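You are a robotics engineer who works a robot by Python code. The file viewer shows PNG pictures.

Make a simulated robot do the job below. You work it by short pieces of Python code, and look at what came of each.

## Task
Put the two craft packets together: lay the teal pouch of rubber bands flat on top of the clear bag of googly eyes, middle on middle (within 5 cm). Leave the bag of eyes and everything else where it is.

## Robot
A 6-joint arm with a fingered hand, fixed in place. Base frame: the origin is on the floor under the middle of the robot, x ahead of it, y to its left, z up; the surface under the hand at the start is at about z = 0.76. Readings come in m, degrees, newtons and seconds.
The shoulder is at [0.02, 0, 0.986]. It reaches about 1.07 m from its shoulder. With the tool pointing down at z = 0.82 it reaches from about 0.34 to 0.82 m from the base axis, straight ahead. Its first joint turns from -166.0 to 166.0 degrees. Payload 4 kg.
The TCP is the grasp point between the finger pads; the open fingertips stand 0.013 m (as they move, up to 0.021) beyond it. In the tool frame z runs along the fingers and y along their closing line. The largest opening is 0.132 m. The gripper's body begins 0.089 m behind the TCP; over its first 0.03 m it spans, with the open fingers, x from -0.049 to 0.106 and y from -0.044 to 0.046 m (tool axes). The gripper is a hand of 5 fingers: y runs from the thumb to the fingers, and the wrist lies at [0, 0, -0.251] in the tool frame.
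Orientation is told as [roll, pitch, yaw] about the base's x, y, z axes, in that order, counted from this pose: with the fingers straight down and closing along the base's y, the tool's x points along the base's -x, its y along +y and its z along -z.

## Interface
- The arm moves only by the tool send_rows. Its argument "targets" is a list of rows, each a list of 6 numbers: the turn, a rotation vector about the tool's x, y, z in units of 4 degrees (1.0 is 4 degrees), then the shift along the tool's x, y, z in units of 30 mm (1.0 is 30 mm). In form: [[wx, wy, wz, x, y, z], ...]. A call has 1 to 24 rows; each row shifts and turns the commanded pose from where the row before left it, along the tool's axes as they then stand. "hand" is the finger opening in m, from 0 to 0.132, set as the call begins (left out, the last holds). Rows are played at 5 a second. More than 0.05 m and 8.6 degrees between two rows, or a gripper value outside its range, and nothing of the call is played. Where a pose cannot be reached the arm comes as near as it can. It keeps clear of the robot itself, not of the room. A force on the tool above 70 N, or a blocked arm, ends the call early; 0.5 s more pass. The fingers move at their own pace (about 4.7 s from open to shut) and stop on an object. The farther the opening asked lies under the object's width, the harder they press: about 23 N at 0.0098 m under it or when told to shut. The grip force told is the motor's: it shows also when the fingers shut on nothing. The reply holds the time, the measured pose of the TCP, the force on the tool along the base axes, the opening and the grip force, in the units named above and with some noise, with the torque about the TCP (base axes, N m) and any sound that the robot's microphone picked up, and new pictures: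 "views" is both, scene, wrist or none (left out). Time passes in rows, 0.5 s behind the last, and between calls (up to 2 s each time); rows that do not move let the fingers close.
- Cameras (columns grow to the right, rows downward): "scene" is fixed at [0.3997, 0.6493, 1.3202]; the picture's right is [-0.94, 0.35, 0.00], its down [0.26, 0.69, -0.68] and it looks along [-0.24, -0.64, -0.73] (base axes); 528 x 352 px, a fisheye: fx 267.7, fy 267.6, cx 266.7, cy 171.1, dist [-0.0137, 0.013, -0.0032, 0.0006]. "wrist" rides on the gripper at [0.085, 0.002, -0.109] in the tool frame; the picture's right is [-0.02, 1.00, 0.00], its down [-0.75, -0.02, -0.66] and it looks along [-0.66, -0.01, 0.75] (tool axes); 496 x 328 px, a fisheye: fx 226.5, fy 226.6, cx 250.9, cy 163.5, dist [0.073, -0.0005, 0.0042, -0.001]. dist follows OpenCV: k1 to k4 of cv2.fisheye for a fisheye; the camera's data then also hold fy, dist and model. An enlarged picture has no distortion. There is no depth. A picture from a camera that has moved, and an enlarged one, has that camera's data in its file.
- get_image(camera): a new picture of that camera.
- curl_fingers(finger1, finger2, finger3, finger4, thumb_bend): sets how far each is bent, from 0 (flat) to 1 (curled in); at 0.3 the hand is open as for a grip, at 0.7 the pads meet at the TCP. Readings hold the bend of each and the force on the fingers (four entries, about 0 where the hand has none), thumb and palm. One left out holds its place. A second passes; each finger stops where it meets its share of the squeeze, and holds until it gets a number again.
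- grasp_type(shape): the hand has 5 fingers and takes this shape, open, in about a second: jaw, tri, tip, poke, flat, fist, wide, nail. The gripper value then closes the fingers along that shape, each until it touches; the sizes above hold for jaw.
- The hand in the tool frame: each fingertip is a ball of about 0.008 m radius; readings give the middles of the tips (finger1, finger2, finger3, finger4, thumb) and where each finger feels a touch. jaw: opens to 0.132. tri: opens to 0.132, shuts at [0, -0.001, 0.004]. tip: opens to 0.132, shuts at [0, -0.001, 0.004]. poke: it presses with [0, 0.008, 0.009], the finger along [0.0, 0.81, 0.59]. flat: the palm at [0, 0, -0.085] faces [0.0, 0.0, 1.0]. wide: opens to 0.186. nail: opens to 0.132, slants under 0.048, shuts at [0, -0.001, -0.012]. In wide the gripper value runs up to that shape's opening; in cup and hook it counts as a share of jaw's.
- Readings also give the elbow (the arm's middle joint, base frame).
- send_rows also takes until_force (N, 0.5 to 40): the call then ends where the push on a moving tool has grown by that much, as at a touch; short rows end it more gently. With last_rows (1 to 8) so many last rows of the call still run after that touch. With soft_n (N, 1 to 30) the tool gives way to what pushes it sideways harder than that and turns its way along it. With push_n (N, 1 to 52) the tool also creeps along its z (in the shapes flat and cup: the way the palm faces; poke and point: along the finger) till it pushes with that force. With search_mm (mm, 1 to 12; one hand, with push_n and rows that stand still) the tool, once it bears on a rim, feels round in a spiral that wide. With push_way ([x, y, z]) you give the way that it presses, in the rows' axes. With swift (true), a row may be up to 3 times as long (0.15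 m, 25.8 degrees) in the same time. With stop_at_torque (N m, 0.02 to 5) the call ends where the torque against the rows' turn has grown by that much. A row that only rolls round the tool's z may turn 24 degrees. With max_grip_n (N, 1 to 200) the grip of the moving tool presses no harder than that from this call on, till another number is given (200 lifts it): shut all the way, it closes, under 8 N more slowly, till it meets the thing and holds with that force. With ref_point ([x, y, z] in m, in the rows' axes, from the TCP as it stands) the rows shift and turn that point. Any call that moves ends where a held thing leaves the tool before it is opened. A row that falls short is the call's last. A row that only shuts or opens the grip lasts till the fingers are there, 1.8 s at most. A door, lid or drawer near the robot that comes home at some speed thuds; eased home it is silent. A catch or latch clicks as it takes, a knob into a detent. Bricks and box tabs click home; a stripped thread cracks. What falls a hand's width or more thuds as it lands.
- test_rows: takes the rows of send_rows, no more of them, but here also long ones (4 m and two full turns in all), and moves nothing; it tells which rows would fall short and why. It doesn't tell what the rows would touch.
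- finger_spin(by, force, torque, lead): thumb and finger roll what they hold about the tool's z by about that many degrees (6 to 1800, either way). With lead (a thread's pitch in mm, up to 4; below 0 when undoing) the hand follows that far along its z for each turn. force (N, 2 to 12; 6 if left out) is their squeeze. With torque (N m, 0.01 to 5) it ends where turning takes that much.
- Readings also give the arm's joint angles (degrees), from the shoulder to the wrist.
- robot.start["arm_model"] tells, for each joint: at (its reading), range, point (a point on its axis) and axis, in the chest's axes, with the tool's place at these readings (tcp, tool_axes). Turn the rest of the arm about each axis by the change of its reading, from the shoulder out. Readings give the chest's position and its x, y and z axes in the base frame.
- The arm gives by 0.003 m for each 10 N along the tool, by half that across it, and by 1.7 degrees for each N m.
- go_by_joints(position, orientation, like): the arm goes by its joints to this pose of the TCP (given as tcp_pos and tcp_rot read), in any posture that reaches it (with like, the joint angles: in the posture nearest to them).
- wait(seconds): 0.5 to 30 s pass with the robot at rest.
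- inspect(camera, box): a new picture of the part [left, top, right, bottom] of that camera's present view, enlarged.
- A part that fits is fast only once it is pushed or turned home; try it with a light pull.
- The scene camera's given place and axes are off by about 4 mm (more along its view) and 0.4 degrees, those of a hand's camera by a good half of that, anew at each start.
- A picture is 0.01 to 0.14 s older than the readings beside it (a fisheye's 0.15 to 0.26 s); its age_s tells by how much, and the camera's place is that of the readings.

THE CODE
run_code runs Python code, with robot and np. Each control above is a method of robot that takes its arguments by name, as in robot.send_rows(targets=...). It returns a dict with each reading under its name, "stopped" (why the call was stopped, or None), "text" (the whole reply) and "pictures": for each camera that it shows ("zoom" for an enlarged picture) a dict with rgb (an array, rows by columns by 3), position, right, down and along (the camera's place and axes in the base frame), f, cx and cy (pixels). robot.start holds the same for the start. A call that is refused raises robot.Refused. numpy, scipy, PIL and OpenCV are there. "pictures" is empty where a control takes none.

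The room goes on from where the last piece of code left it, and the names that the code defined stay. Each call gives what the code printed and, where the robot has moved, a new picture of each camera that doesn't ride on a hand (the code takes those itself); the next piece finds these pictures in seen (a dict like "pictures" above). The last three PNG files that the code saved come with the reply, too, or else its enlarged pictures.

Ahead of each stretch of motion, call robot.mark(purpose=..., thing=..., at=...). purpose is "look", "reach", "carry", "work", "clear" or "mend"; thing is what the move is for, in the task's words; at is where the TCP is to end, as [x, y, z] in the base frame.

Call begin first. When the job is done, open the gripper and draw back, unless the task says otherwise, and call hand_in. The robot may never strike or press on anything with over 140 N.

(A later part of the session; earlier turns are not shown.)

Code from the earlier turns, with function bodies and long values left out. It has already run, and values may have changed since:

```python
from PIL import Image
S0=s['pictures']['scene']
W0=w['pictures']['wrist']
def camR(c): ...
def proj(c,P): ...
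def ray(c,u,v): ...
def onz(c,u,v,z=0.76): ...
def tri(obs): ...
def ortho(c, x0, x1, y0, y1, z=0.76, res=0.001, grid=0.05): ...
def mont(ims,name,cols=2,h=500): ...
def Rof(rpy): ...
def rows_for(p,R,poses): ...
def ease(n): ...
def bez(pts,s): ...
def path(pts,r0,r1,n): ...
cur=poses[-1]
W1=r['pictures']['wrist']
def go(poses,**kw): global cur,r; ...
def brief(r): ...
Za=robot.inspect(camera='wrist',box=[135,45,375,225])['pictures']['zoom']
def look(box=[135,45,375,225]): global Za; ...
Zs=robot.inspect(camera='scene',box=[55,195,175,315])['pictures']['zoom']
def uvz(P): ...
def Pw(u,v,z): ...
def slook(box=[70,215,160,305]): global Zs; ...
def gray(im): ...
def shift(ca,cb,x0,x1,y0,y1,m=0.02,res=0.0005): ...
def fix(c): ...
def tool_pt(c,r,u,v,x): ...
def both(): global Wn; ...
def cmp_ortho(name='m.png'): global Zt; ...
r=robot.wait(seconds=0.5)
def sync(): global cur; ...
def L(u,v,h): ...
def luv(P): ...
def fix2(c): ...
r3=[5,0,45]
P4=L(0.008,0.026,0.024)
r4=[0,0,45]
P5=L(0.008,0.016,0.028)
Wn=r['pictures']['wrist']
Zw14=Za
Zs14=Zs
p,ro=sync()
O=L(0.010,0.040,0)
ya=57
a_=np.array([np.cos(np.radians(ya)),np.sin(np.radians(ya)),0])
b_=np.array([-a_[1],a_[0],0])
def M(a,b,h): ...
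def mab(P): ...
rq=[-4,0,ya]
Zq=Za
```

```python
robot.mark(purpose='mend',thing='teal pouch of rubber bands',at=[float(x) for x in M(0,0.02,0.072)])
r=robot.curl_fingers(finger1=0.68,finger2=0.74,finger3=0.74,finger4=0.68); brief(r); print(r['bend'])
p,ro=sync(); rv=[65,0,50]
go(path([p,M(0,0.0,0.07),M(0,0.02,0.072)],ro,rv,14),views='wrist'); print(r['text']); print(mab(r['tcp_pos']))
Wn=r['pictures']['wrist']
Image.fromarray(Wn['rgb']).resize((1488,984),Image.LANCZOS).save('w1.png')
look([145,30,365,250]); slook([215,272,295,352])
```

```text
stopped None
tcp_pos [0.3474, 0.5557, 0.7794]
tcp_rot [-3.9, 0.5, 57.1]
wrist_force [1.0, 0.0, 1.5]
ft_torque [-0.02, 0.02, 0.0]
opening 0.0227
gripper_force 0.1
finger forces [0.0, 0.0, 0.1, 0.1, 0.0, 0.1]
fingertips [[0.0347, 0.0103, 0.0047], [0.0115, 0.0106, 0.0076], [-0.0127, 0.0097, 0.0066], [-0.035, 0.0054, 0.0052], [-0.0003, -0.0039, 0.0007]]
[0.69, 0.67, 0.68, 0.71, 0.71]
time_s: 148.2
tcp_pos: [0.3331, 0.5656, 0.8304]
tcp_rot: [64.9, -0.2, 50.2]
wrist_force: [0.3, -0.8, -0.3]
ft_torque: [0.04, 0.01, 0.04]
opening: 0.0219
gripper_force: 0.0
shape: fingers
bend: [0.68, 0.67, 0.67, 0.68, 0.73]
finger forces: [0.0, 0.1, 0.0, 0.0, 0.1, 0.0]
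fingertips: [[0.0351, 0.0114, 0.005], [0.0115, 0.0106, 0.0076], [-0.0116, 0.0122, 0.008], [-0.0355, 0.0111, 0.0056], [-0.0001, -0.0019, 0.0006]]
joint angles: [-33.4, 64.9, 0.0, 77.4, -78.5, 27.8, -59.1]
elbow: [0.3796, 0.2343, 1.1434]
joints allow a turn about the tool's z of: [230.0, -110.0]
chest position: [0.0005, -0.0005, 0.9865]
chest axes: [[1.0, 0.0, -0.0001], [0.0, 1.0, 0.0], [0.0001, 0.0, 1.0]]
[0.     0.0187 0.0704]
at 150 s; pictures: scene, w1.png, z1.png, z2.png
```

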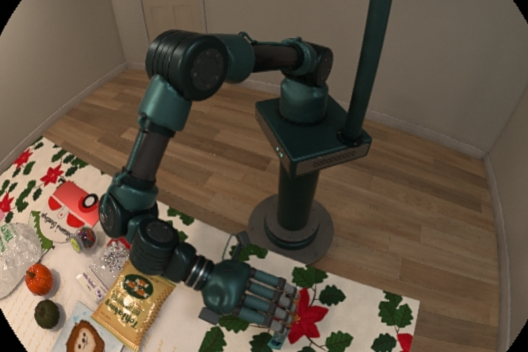

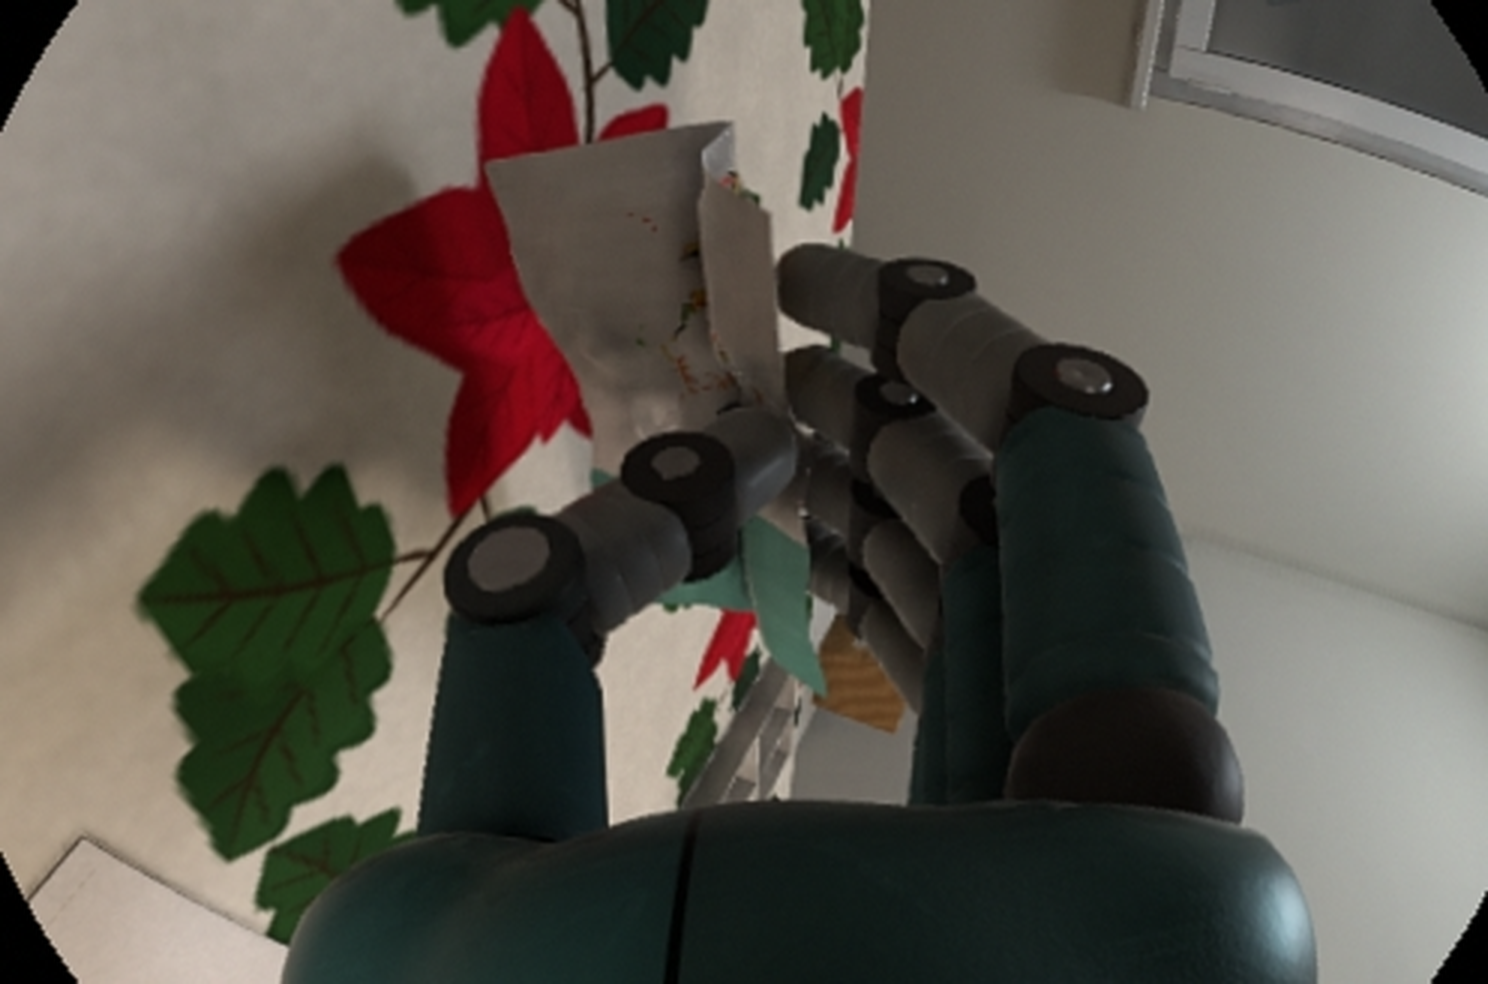

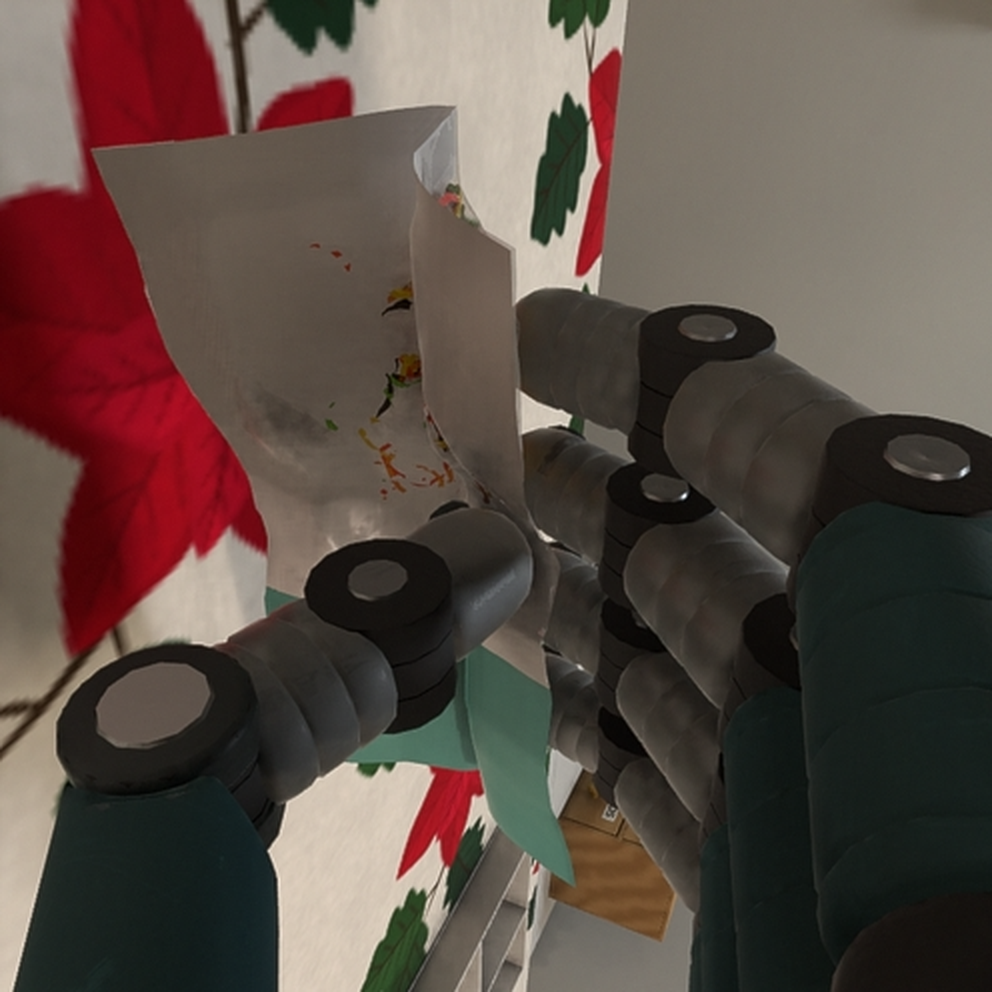

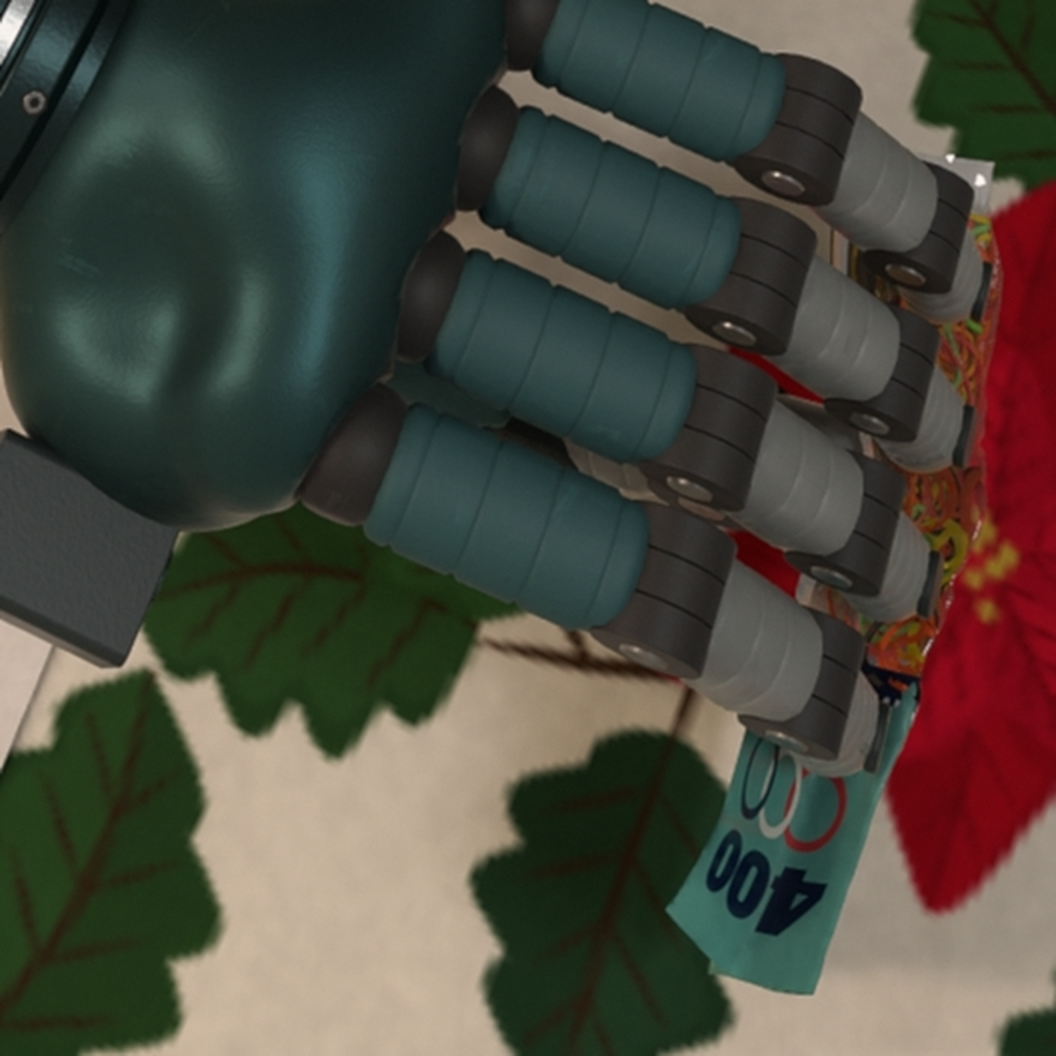

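```python
Zw15=Za; Zs15=Zs
Rt=Rof(r['tcp_rot']); pt=np.array(r['tcp_pos'])
def tl(P): return (Rt.T@(np.array(P)-pt)).round(4)
for n,(a,b) in {'hdr corner':((574,885),(668,909)),'bend':((497,838),(712,972))}.items():
    P,e=tri([(Zw15,a[0]/2,a[1]/2),(fix2(Zs15),b[0]/2,b[1]/2)]); print(n,tl(P),mab(P),e)
for n,a,xs in [('A teal',(266,588),(-0.022,-0.027,-0.032)),('B teal',(549,688),(-0.022,-0.027)),('bend teal',(467,648),(-0.022,-0.027)),('A corner',(92,149),(0.055,0.059,0.063)),('fold',(455,106),(0.058,0.062)),('hdr low',(355,762),(-0.072,)),('hdr fold',(480,768),(-0.068,))]:
    for x in xs:
        q=tool_pt(Zw15,r,a[0]/2,a[1]/2,x); print(n,q,mab(pt+Rt@q))
P,e=tri([(Zw15,455/2,106/2),(fix2(Zs15),994/2,162/2)]); print('fold',tl(P),mab(P),e)
p,ro=sync()
for rr in ([72,0,45],[78,0,35],[80,0,25],[80,0,10]):
    t=robot.test_rows(targets=rows_for(p,cur[1],path([p,M(0,0.02,0.055)],ro,rr,10))); print(rr,t['text'][:160])
look([145,30,365,250])
```

```text
hdr corner [-0.0691  0.0197 -0.0145] [0.068  0.0058 0.0946] [0.0004, 0.0004]
bend [-0.0729  0.005   0.0005] [0.0727 0.0126 0.0749] [0.0015, 0.0015]
A teal [-0.022  -0.0408  0.0228] [0.0225 0.0194 0.0239]
A teal [-0.027  -0.0428  0.0289] [0.028  0.0235 0.0195]
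A teal [-0.032  -0.0448  0.035 ] [0.0335 0.0275 0.0151]
B teal [-0.022   0.0133 -0.0057] [0.0219 0.0166 0.0849]
B teal [-0.027   0.0138 -0.0009] [0.0274 0.0205 0.0834]
bend teal [-0.022  -0.0009  0.0047] [0.0224 0.02   0.0677]
bend teal [-0.027 -0.001  0.01 ] [0.0279 0.0241 0.0653]
A corner [ 0.055  -0.0541  0.0307] [-0.0538  0.03    0.0082]
A corner [ 0.059  -0.0468  0.0126] [-0.0594  0.0173  0.0225]
A corner [ 0.063  -0.0395 -0.0055] [-0.065   0.0046  0.0367]
fold [ 0.058  -0.0009  0.0387] [-0.0534  0.06    0.053 ]
fold [ 0.062  -0.0004  0.0175] [-0.0596  0.0416  0.0624]
hdr low [-0.072  -0.0283  0.0194] [0.0723 0.0157 0.0368]
hdr fold [-0.068   0.0009  0.014 ] [0.0691 0.0237 0.0655]
fold [ 0.062  -0.0004  0.018 ] [-0.0595  0.0421  0.0622] [0.0001, 0.0001]
[72, 0, 45] every row is in reach
fingertips at the last pose, as now bent (base frame): [[0.301, 0.547, 0.825], [0.315, 0.566, 0.824], [0.332, 0.583, 0.825], [0.35, 0.597,
[78, 0, 35] every row is in reach
fingertips at the last pose, as now bent (base frame): [[0.298, 0.552, 0.826], [0.315, 0.568, 0.825], [0.335, 0.582, 0.826], [0.356, 0.592
[80, 0, 25] every row is in reach
fingertips at the last pose, as now bent (base frame): [[0.296, 0.558, 0.826], [0.316, 0.57, 0.825], [0.338, 0.58, 0.826], [0.36, 0.587, 0
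[80, 0, 10] every row is in reach
fingertips at the last pose, as now bent (base frame): [[0.295, 0.567, 0.826], [0.318, 0.574, 0.825], [0.341, 0.578, 0.826], [0.364, 0.579
at 153 s; pictures: scene, z1.png
```

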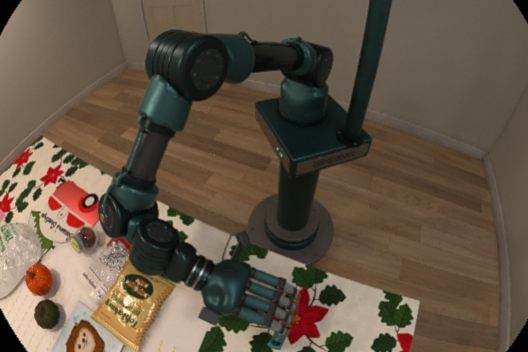

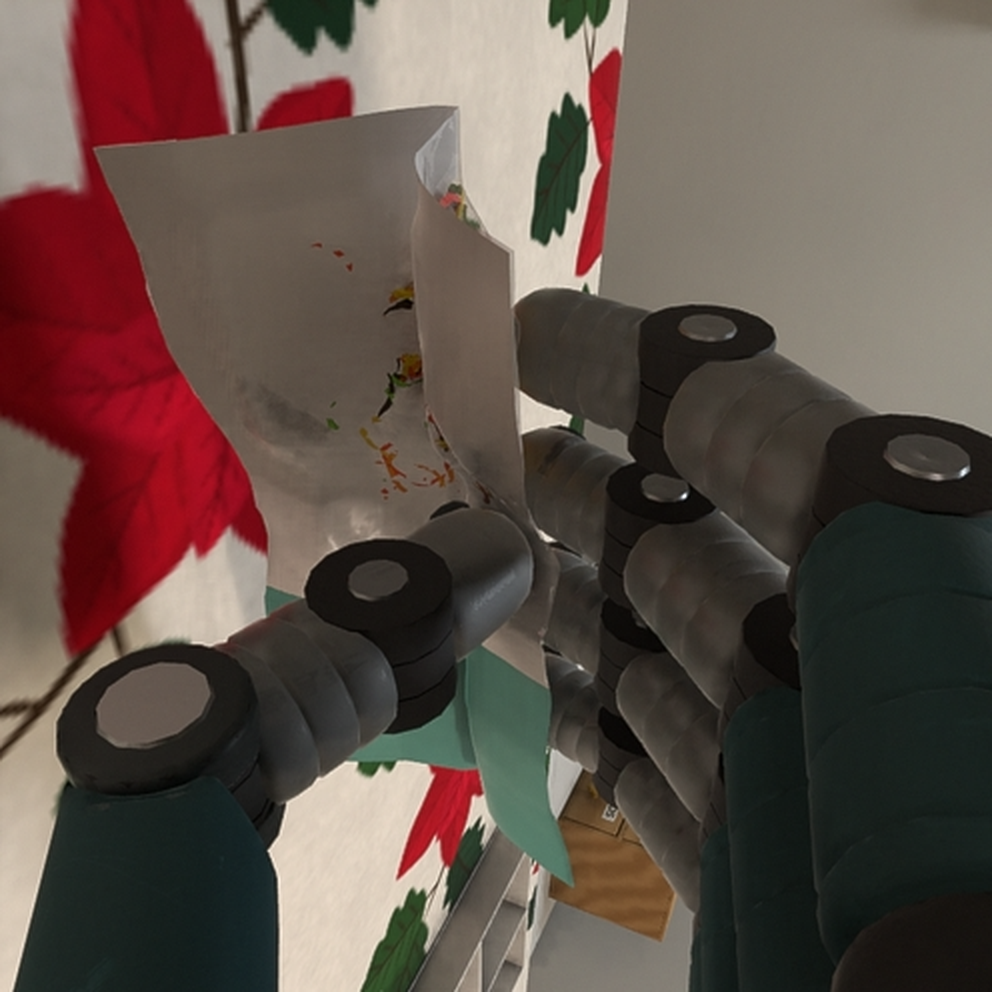

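```python
yv=44; a2=np.array([np.cos(np.radians(yv)),np.sin(np.radians(yv)),0]); b2=np.array([-a2[1],a2[0],0])
A0=M(0,0.045,0)
def vault(th,ph,Lh=0.043,h0=0.0,drag=0):
    t=np.radians(th); f=np.radians(ph)
    b=Lh*np.cos(t)-0.018*np.sin(f)-0.002*np.cos(f)-drag; H=h0+Lh*np.sin(t)+0.018*np.cos(f)-0.002*np.sin(f)
    return (A0+b*b2+[0,0,H],Rof([ph,0,yv]))
s0=vault(72,72)
poses=path([p,s0[0]+[0,0,0.02],s0[0]],ro,[72,0,yv],7)+[vault(th,72-(th-72)*0.1) for th in np.linspace(72,118,9)[1:]]
t=robot.test_rows(targets=rows_for(p,cur[1],poses)); print(t['text'][:200]); print([mab(q[0])[2] for q in poses])
if 'every row is in reach' in t['text']:
    robot.mark(purpose='mend',thing='teal pouch of rubber bands',at=[float(x) for x in poses[-1][0]])
    go(poses,views='wrist'); print(r['text']); print(mab(r['tcp_pos']))
    Wn=r['pictures']['wrist']
    Image.fromarray(Wn['rgb']).resize((1488,984),Image.LANCZOS).save('w1.png')
    look([145,30,365,250]); slook([225,272,305,352])
```

```text
every row is in reach
fingertips at the last pose, as now bent (base frame): [[0.305, 0.535, 0.812], [0.32, 0.553, 0.811], [0.337, 0.57, 0.812], [0.355, 0.583, 0.812], [0.337, 0.553, 0.803]]
[np.float64(0.0697), np.float64(0.0675), np.float64(0.0636), np.float64(0.0581), np.float64(0.0519), np.float64(0.0467), np.float64(0.0446), np.float64(0.0459), np.float64(0.0467), np.float64(0.0472), np.float64(0.0472), np.float64(0.0468), np.float64(0.046), np.float64(0.0447), np.float64(0.043)]
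time_s: 159.3
tcp_pos: [0.3352, 0.5519, 0.8034]
tcp_rot: [67.4, -0.2, 43.8]
wrist_force: [-0.9, -0.7, 0.7]
ft_torque: [0.0, 0.02, 0.01]
opening: 0.022
gripper_force: 0.0
shape: fingers
bend: [0.68, 0.67, 0.67, 0.68, 0.73]
finger forces: [0.1, 0.0, 0.0, 0.0, 0.0, 0.0]
fingertips: [[0.0351, 0.0114, 0.005], [0.0115, 0.0106, 0.0076], [-0.0116, 0.0122, 0.008], [-0.0355, 0.0111, 0.0056], [-0.0001, -0.0019, 0.0006]]
joint angles: [-31.3, 65.2, 0.0, 86.1, -74.9, 21.1, -66.8]
elbow: [0.3869, 0.2228, 1.1379]
joints allow a turn about the tool's z of: [230.0, -100.0]
chest position: [0.0004, -0.0005, 0.9865]
chest axes: [[1.0, 0.0, 0.0], [0.0, 1.0, 0.0], [0.0, 0.0, 1.0]]
[-0.0103  0.0095  0.0434]
at 161 s; pictures: scene, w1.png, z1.png, z2.png
```

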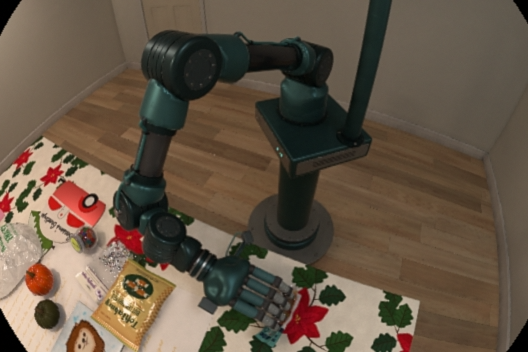

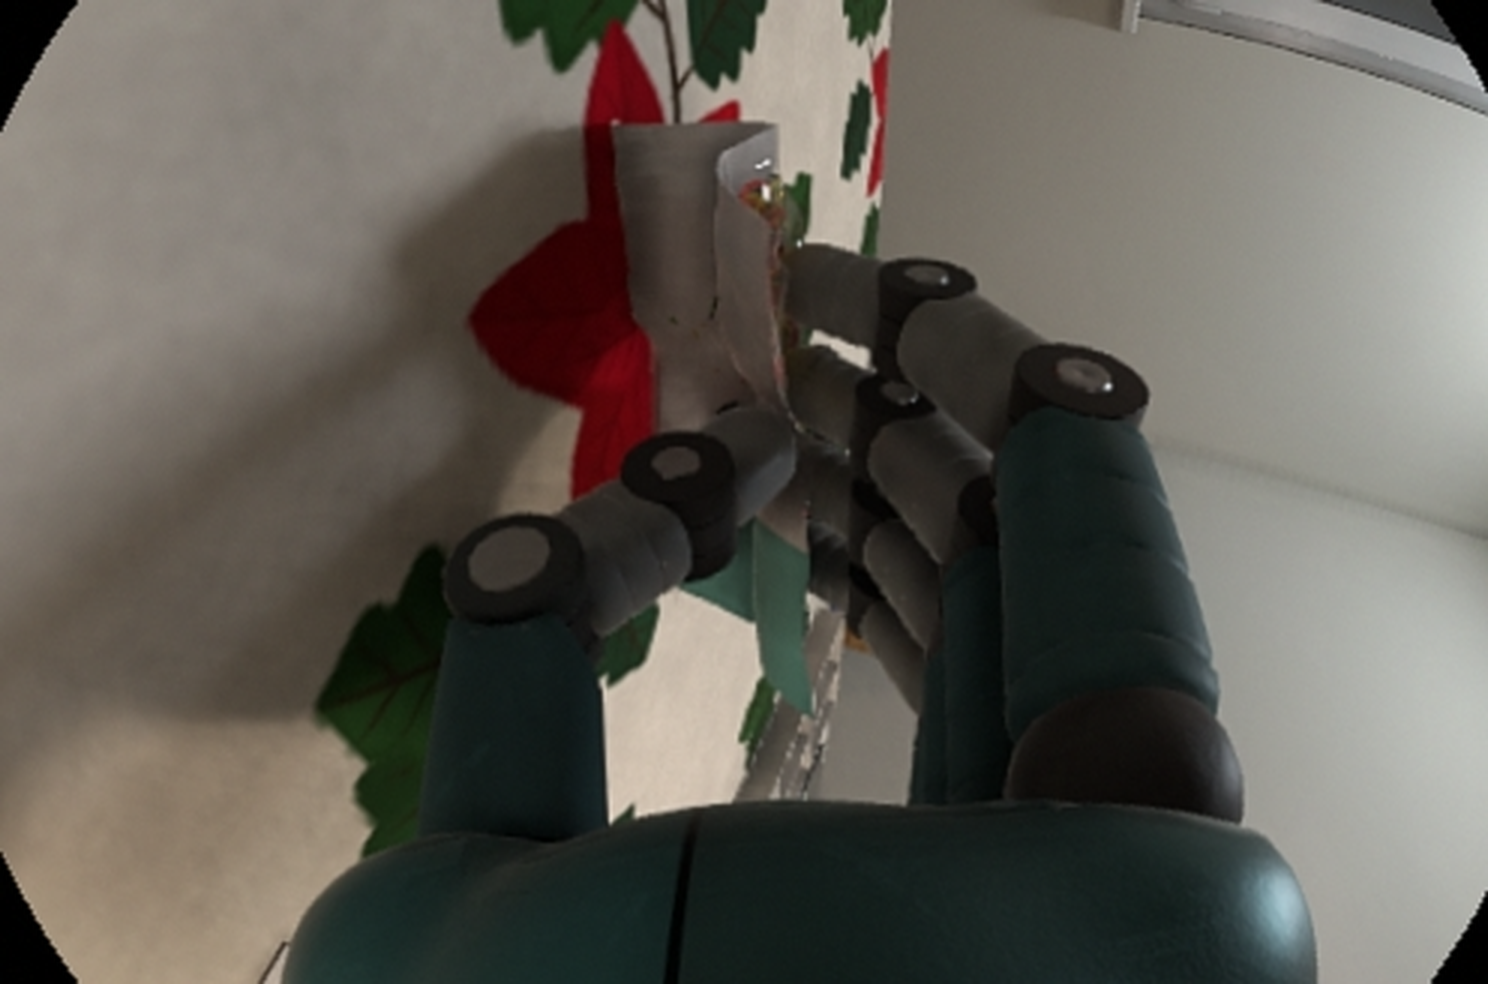

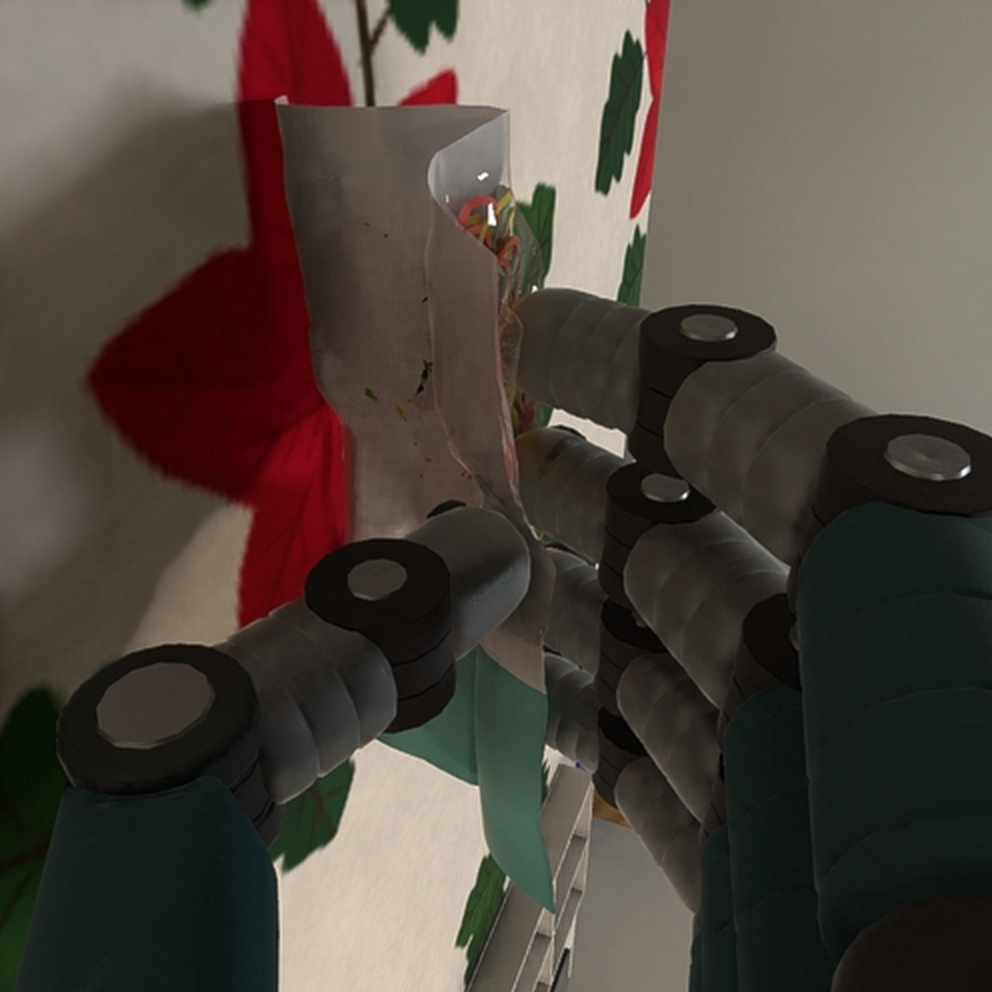

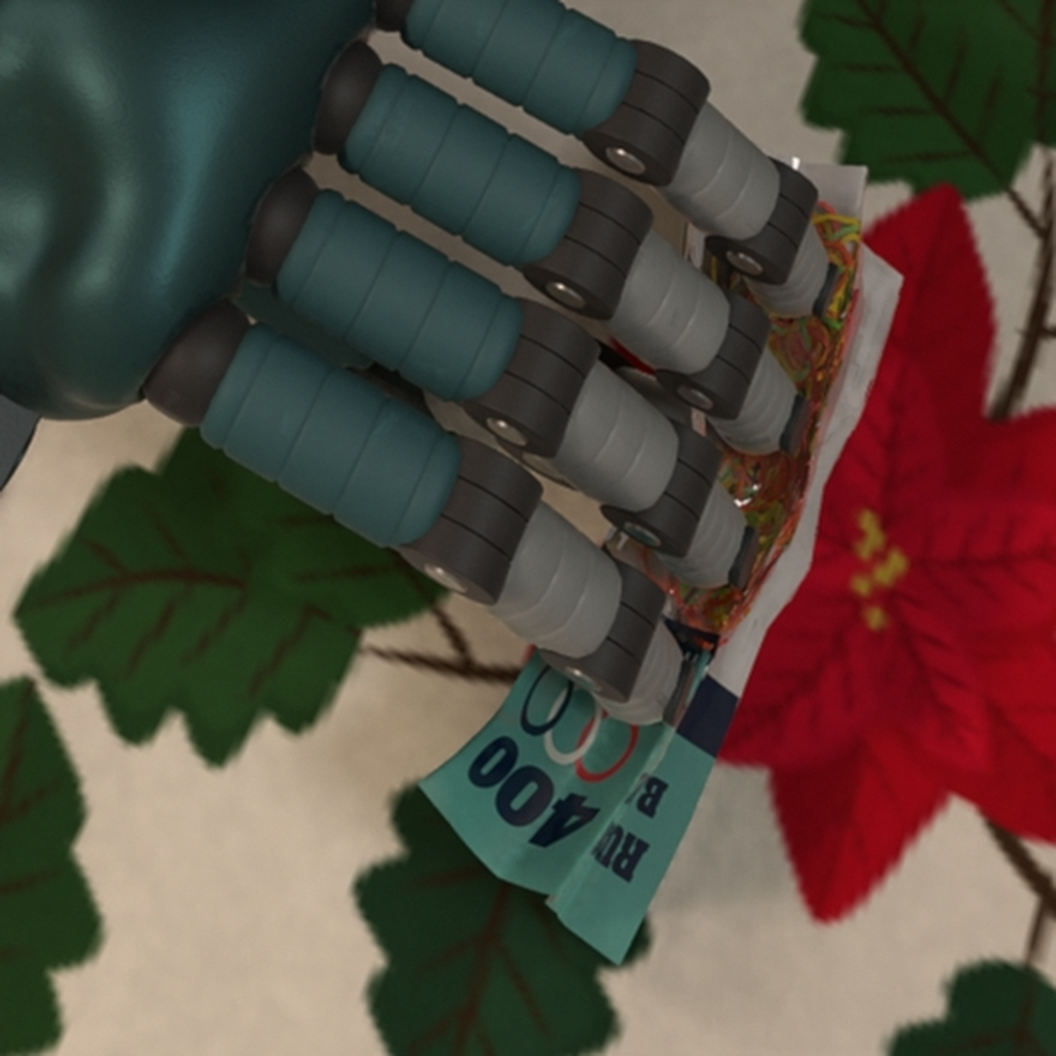

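```python
p,ro=sync()
Q1=p-0.014*b2+[0,0,-0.002]; Q2=p-0.055*b2+[0,0,0.002]
poses=[(p+(Q1-p)*i/6,Rof(ro+(np.array([52,0,yv])-ro)*i/6)) for i in range(1,7)]
poses+=[(Q1+(Q2-Q1)*s,Rof([52-12*s,0,yv])) for s in (0.1,0.25,0.45,0.65,0.82,0.94,1.0)]
robot.mark(purpose='mend',thing='teal pouch of rubber bands',at=[float(x) for x in Q2])
go(poses,hand=0.028,views='wrist'); brief(r); print(mab(r['tcp_pos']))
Wn=robot.get_image(camera='wrist')['pictures']['wrist']
Image.fromarray(Wn['rgb']).resize((1488,984),Image.LANCZOS).save('w1.png')
look([125,0,345,220]); slook([215,272,295,352])
```

```text
stopped None
tcp_pos [0.3739, 0.5137, 0.804]
tcp_rot [40.0, 0.2, 44.1]
wrist_force [0.0, 0.0, 0.1]
ft_torque [-0.03, -0.03, 0.02]
opening 0.0281
gripper_force 0.1
finger forces [0.1, 0.1, 0.0, 0.0, 0.0, 0.0]
fingertips [[0.0344, 0.022, 0.0045], [0.0118, 0.0217, 0.0054], [-0.0118, 0.0219, 0.0043], [-0.0357, 0.0222, 0.0049], [0.0007, -0.0247, 0.0032]]
[-0.0213 -0.0437  0.044 ]
at 166 s; pictures: scene, w1.png, z1.png, z2.png
```

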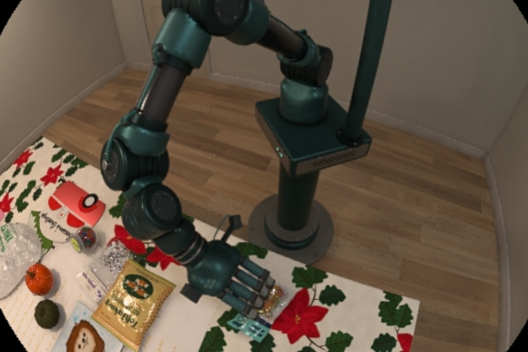

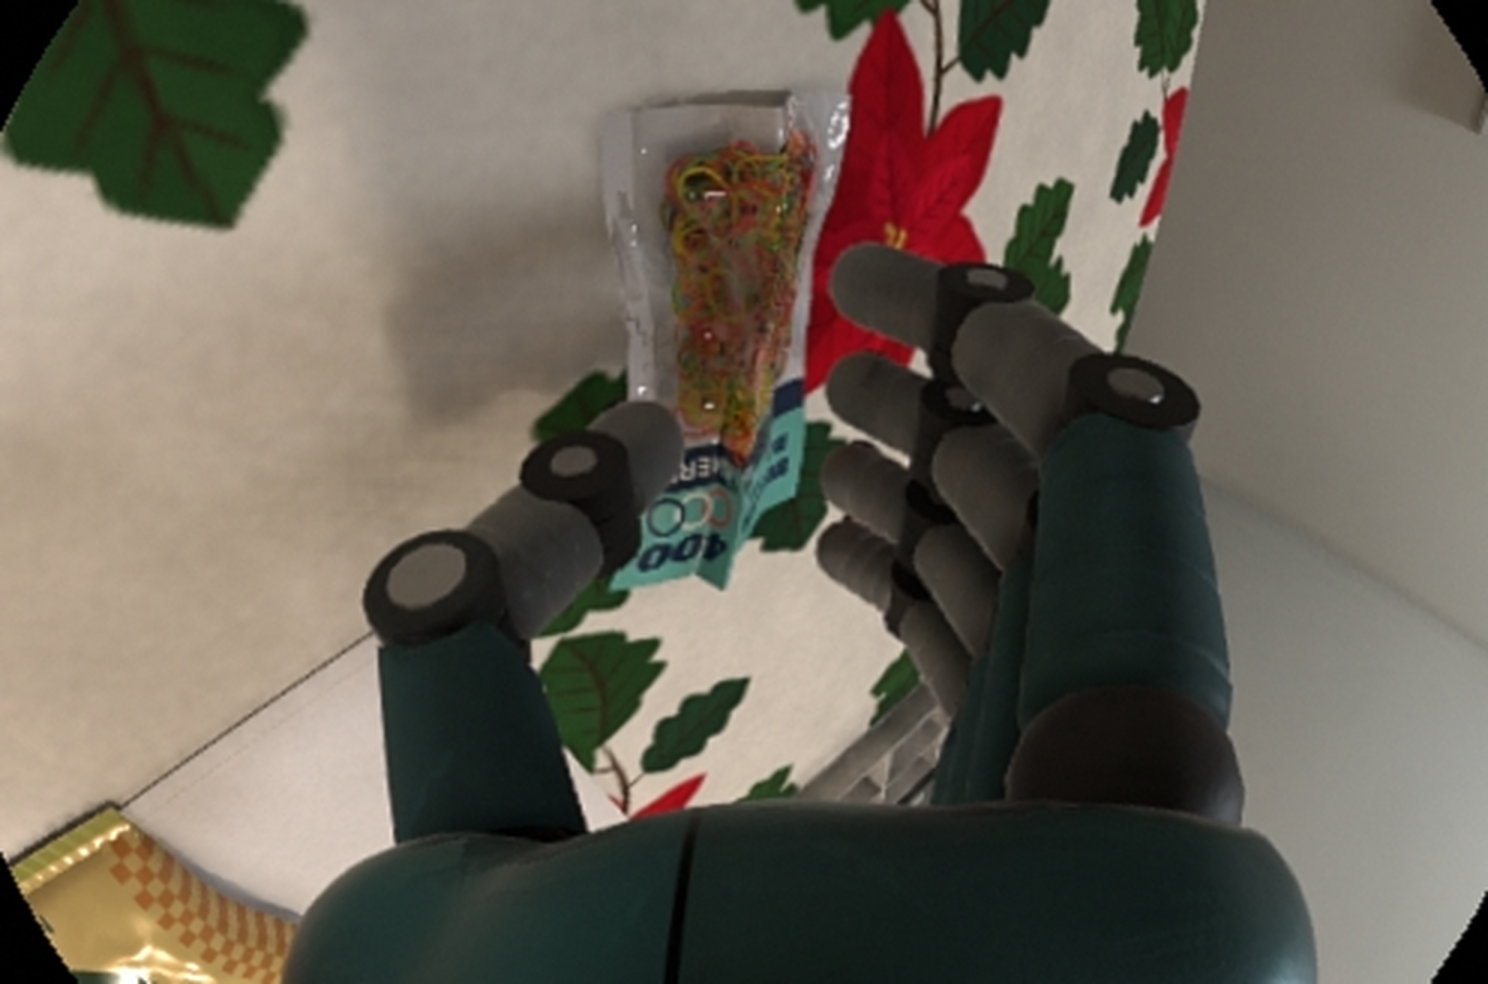

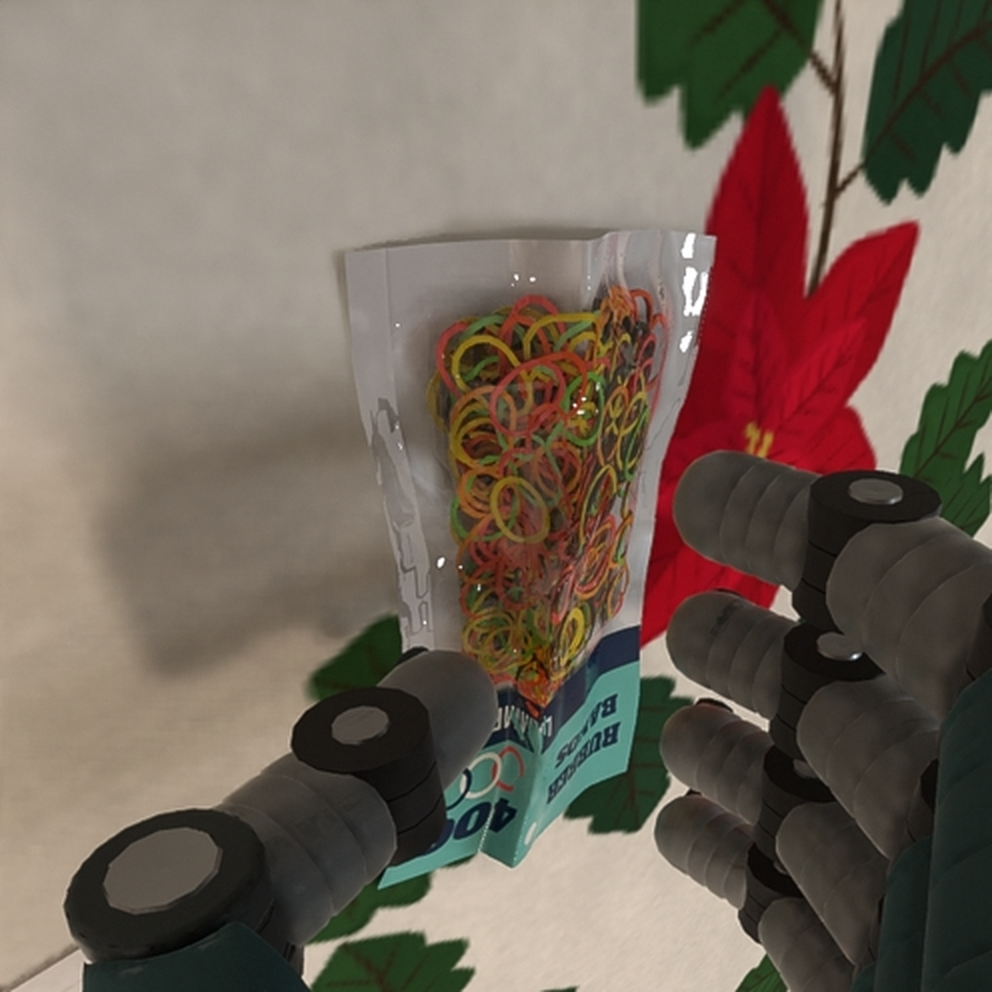

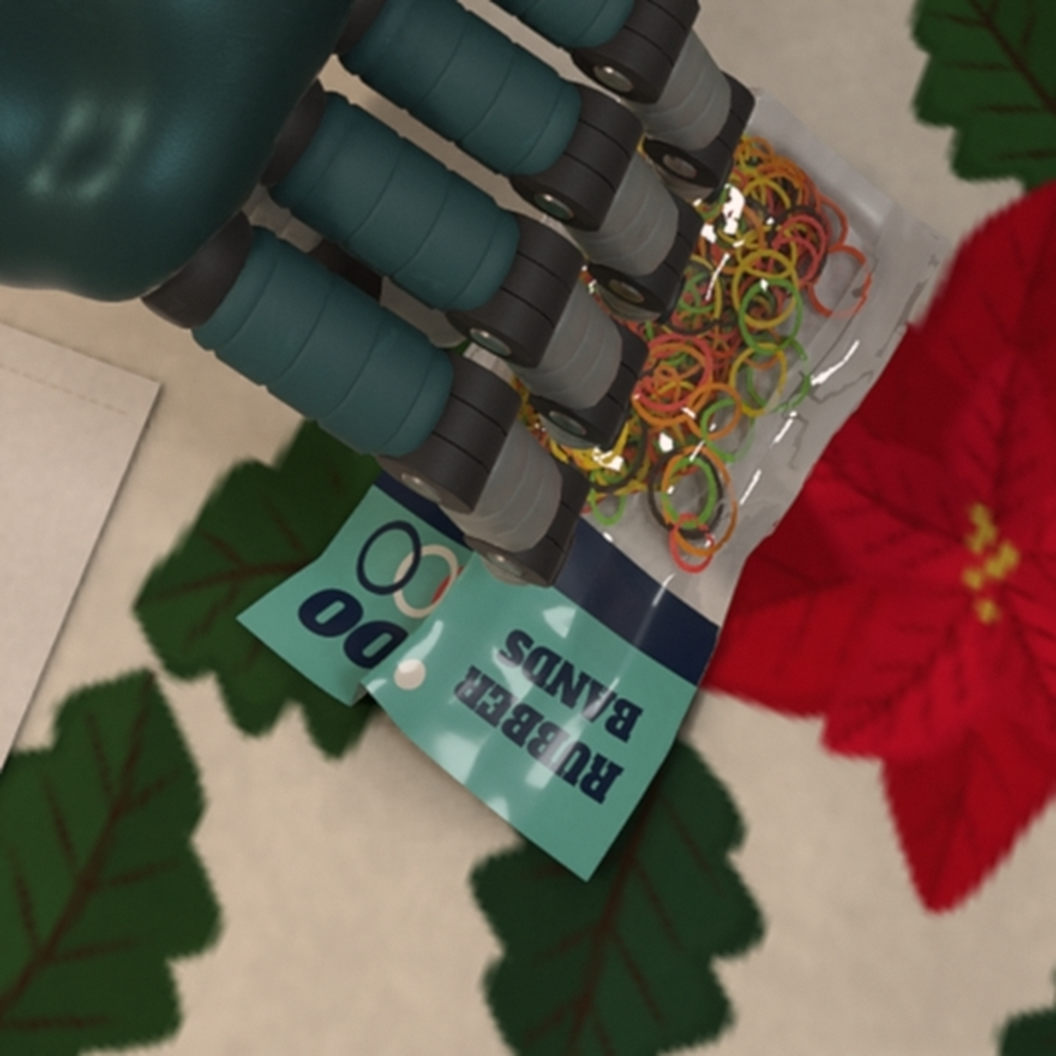

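```python
Zw16=Za; Zs16=Zs
for n,(a,b) in {'hdr B':((378,887),(237,620)),'valley':((480,850),(350,706)),'ridge':((517,869),(361,683)),'hole':((531,832),(410,674)),'hdr A':((629,770),(587,881)),'stripe A':((640,625),(719,627)),'bot A':((716,236),(948,243)),'white ring':((478,772),(427,581))}.items():
    P,e=tri([(Zw16,a[0]/2,a[1]/2),(fix2(Zs16),b[0]/2,b[1]/2)]); print(n,luv(P),e)
for n,a,z in [('bot B',(345,250),0.765),('bot ridge',(610,232),0.772),('mid B',(398,560),0.766)]:
    print(n,luv(onz(Zw16,a[0]/2,a[1]/2,z)))
for uv in [(1258/3,903/3),(935/3,796/3),(800/3,750/3),(583/3,655/3)]: print('edge',luv(onz(fix2(S0),*uv)))
for uv in [(822/3,0),(730/3,97/3),(526/3,330/3)]: print('edge w',luv(onz(W0,*uv)))
for uv in [(1398/3,0),(1337/3,232/3)]: print('edge w1',luv(onz(W1,*uv)))
p,ro=sync()
for v in (0.0,0.08):
  for ph in (55,65,75):
    ps=path([p,L(-0.1,v,0.08)],ro,[0,0,0],8)+path([L(-0.1,v,0.08),L(-0.2,v,0.05),L(-0.19,v,0.005)],[0,0,0],[ph,0,-45],12)
    t=robot.test_rows(targets=rows_for(p,cur[1],ps)); print(v,ph,t['text'].split('\n')[0][:260])
look([125,0,345,220]); cmp_ortho()
```

```text
hdr B [ 0.0602 -0.036   0.0019] [0.0004, 0.0004]
valley [ 0.0638 -0.0095  0.0053] [0.0001, 0.0001]
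ridge [ 0.0612 -0.0073  0.0185] [0.0, 0.0]
hole [ 0.0559 -0.0002  0.0153] [0.0001, 0.0001]
hdr A [0.0691 0.042  0.0043] [0.0003, 0.0003]
stripe A [0.0238 0.0477 0.0023] [0.0002, 0.0002]
bot A [-0.058   0.0643  0.0044] [0.0001, 0.0001]
white ring [ 0.0401 -0.006   0.0043] [0.0001, 0.0001]
bot B [-0.0662 -0.0141  0.005 ]
bot ridge [-0.0636  0.03    0.012 ]
mid B [-0.0188 -0.0161  0.006 ]
edge [-0.1316  0.3479  0.    ]
edge [-0.1357  0.0745  0.    ]
edge [-0.1316 -0.0344  0.    ]
edge [-0.1328 -0.236   0.    ]
edge w [-0.1322 -0.1679  0.    ]
edge w [-0.1308 -0.2279  0.    ]
edge w [-0.1315 -0.3949  0.    ]
edge w1 [-0.0323  0.3464  0.    ]
edge w1 [0.049 0.348 0.   ]
0.0 55 would fall short: row 15, 16, 17, 18, 19, 20 (row 15: joint 3 at its end (1 is at the shoulder); short by 0.006 m and 3.0 degrees; no clear posture reaches the last pose from here; it does with the tool turned by [-21.0, 21.0, 0.0] degrees about the base axes)
0.0 65 would fall short: row 15, 16, 17, 18, 19, 20 (row 15: joint 3 at its end (1 is at the shoulder); short by 0.013 m and 9.0 degrees; no clear posture reaches the last pose from here)
0.0 75 would fall short: row 14, 15, 16, 17, 18, 19, 20 (row 14: joint 3 at its end (1 is at the shoulder); short by 0.006 m and 3.0 degrees; no clear posture reaches the last pose from here)
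0.08 55 would fall short: row 16, 17, 18, 19, 20 (row 16: joint 3 at its end (1 is at the shoulder); short by 0.005 m and 3.0 degrees; no clear posture reaches the last pose from here; it does with the tool turned by [-11.0, 11.0, 0.0] degrees about the base axes)
0.08 65 would fall short: row 15, 16, 17, 18, 19, 20 (row 15: joint 3 at its end (1 is at the shoulder); short by 0.003 m and 2.0 degrees; no clear posture reaches the last pose from here; it does with the tool turned by [-21.0, 21.0, 0.0] degrees about the base axes)
0.08 75 would fall short: row 15, 16, 17, 18, 19, 20 (row 15: joint 3 at its end (1 is at the shoulder); short by 0.011 m and 8.0 degrees; no clear posture reaches the last pose from here)
at 171 s; pictures: scene, z1.png, m.png
```

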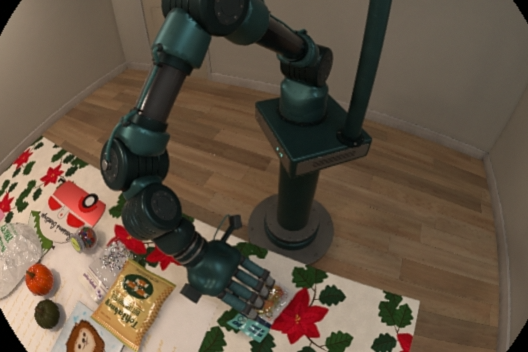

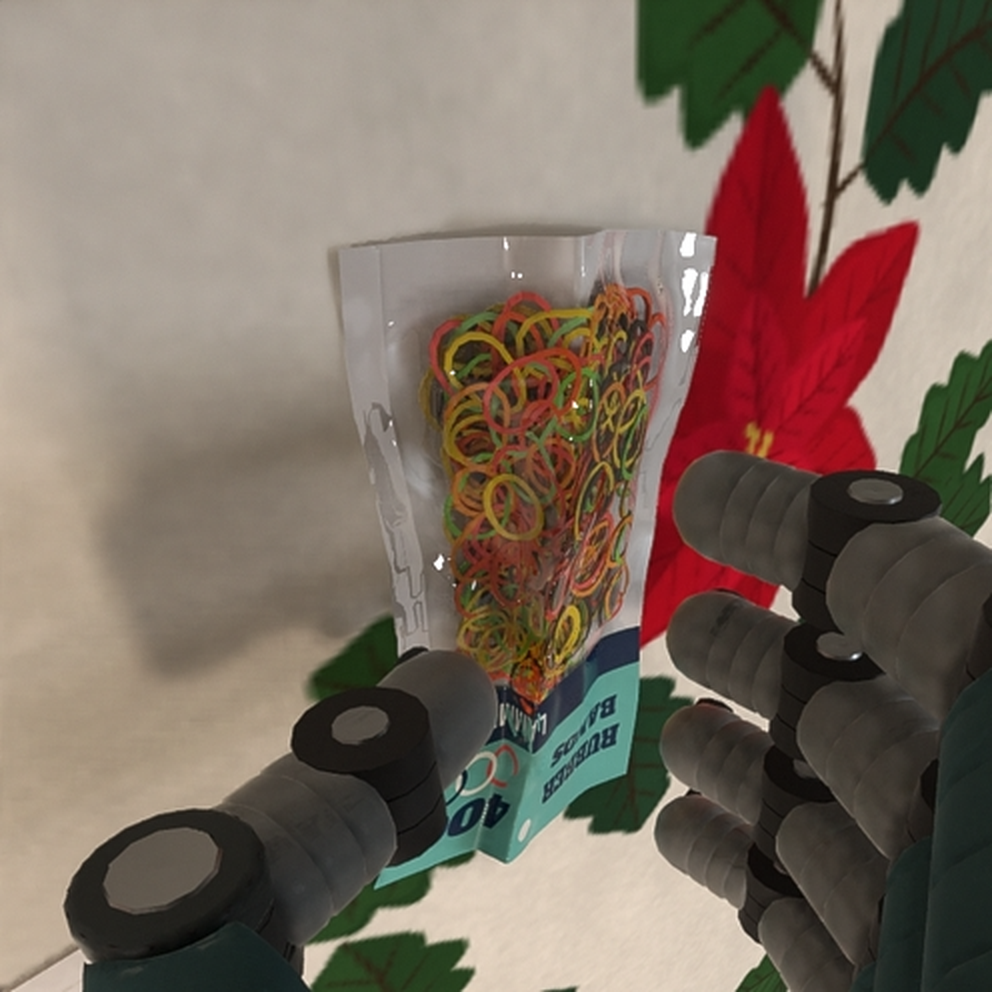

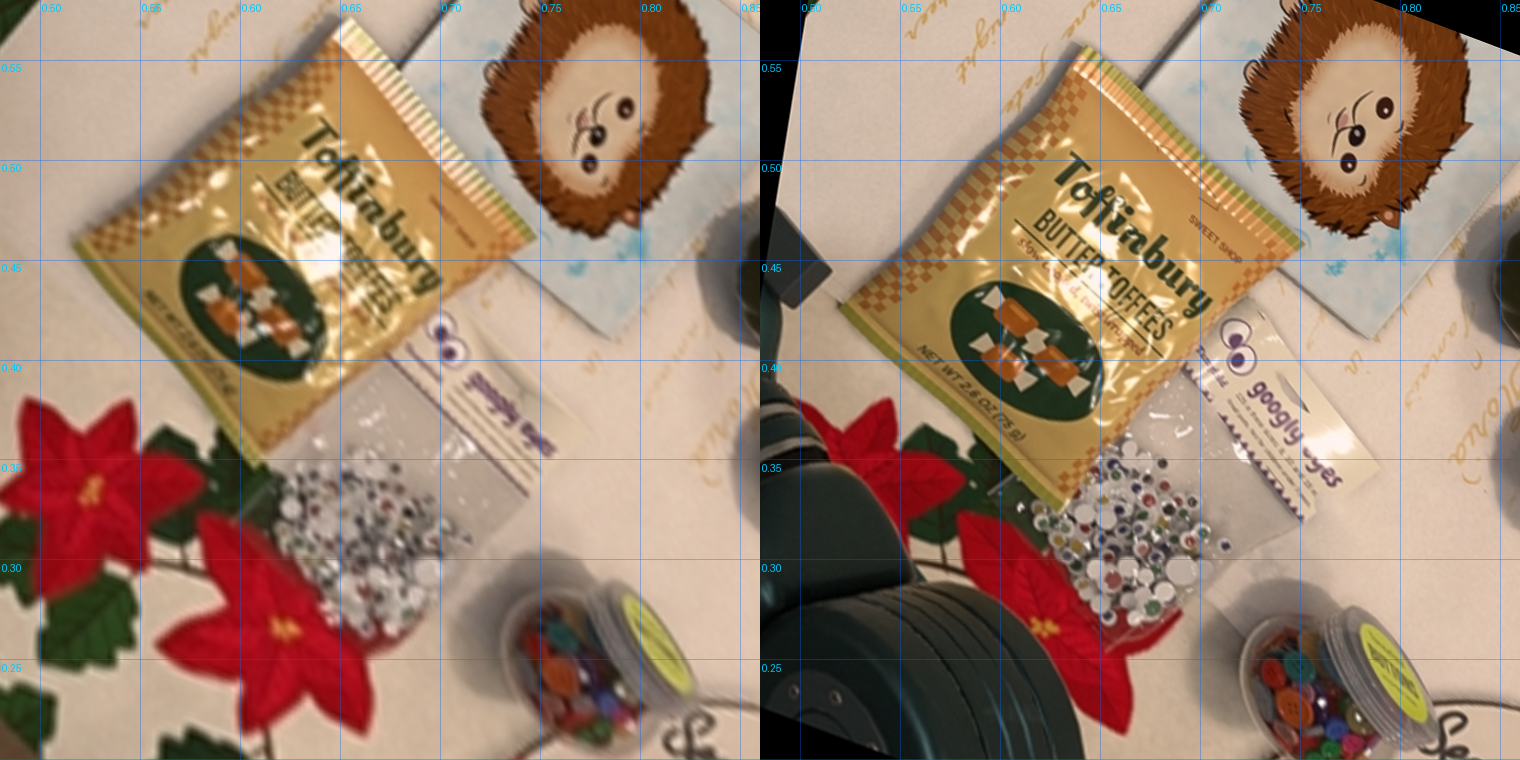

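```python
for v in (0.04,0.08,0.12):
  for ph in (45,55,65):
    ps=path([p,L(-0.1,v,0.08)],ro,[0,0,0],4)+path([L(-0.1,v,0.08),L(-0.165,v,0.05)],[0,0,0],[ph-10,0,-52],4)+path([L(-0.165,v,0.05),L(-0.16,v,0.008)],[ph-10,0,-52],[ph,0,-52],4)
    t=robot.test_rows(targets=rows_for(p,cur[1],ps)); print(v,ph,t['text'].split('\n')[0][:130])
ps=path([p,Pw(-0.06,0,0.85)],ro,[30,0,-48],8)+path([Pw(-0.06,0,0.85),Pw(-0.06,0,0.795)],[30,0,-48],[62,0,-48],4)+[(Pw(-0.12,0,0.81),Rof([55,0,-48]))]
print(robot.test_rows(targets=rows_for(p,cur[1],ps))['text'].split('\n')[0])
slook([215,272,295,352])
```

```text
0.04 45 every row is in reach
0.04 55 would fall short: row 9, 10, 11, 12 (row 9: joint 3 at its end (1 is at the shoulder); short by 0.003 m and 1.0 degrees; no clear 
0.04 65 would fall short: row 7, 8, 9, 10, 11, 12 (row 7: joint 3 at its end (1 is at the shoulder); short by 0.004 m and 3.0 degrees; no 
0.08 45 every row is in reach
0.08 55 would fall short: row 10, 11, 12 (row 10: the arm would meet the robot's body; short by 0.015 m and 3.0 degrees; no clear posture 
0.08 65 would fall short: row 8, 9, 10, 11, 12 (row 8: the arm would meet the robot's body; short by 0.006 m and 7.0 degrees; no clear pos
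0.12 45 would fall short: row 11, 12 (row 11: the arm would meet the robot's body; short by 0.013 m and 3.0 degrees; no clear posture reac
0.12 55 would fall short: row 8, 9, 10, 11, 12 (row 8: the arm would meet the robot's body; short by 0.005 m and 4.0 degrees; no clear pos
0.12 65 would fall short: row 8, 9, 10, 11, 12 (row 8: the arm would meet the robot's body; short by 0.011 m and 12.0 degrees; no clear po
every row is in reach
at 175 s; pictures: scene, z2.png
```

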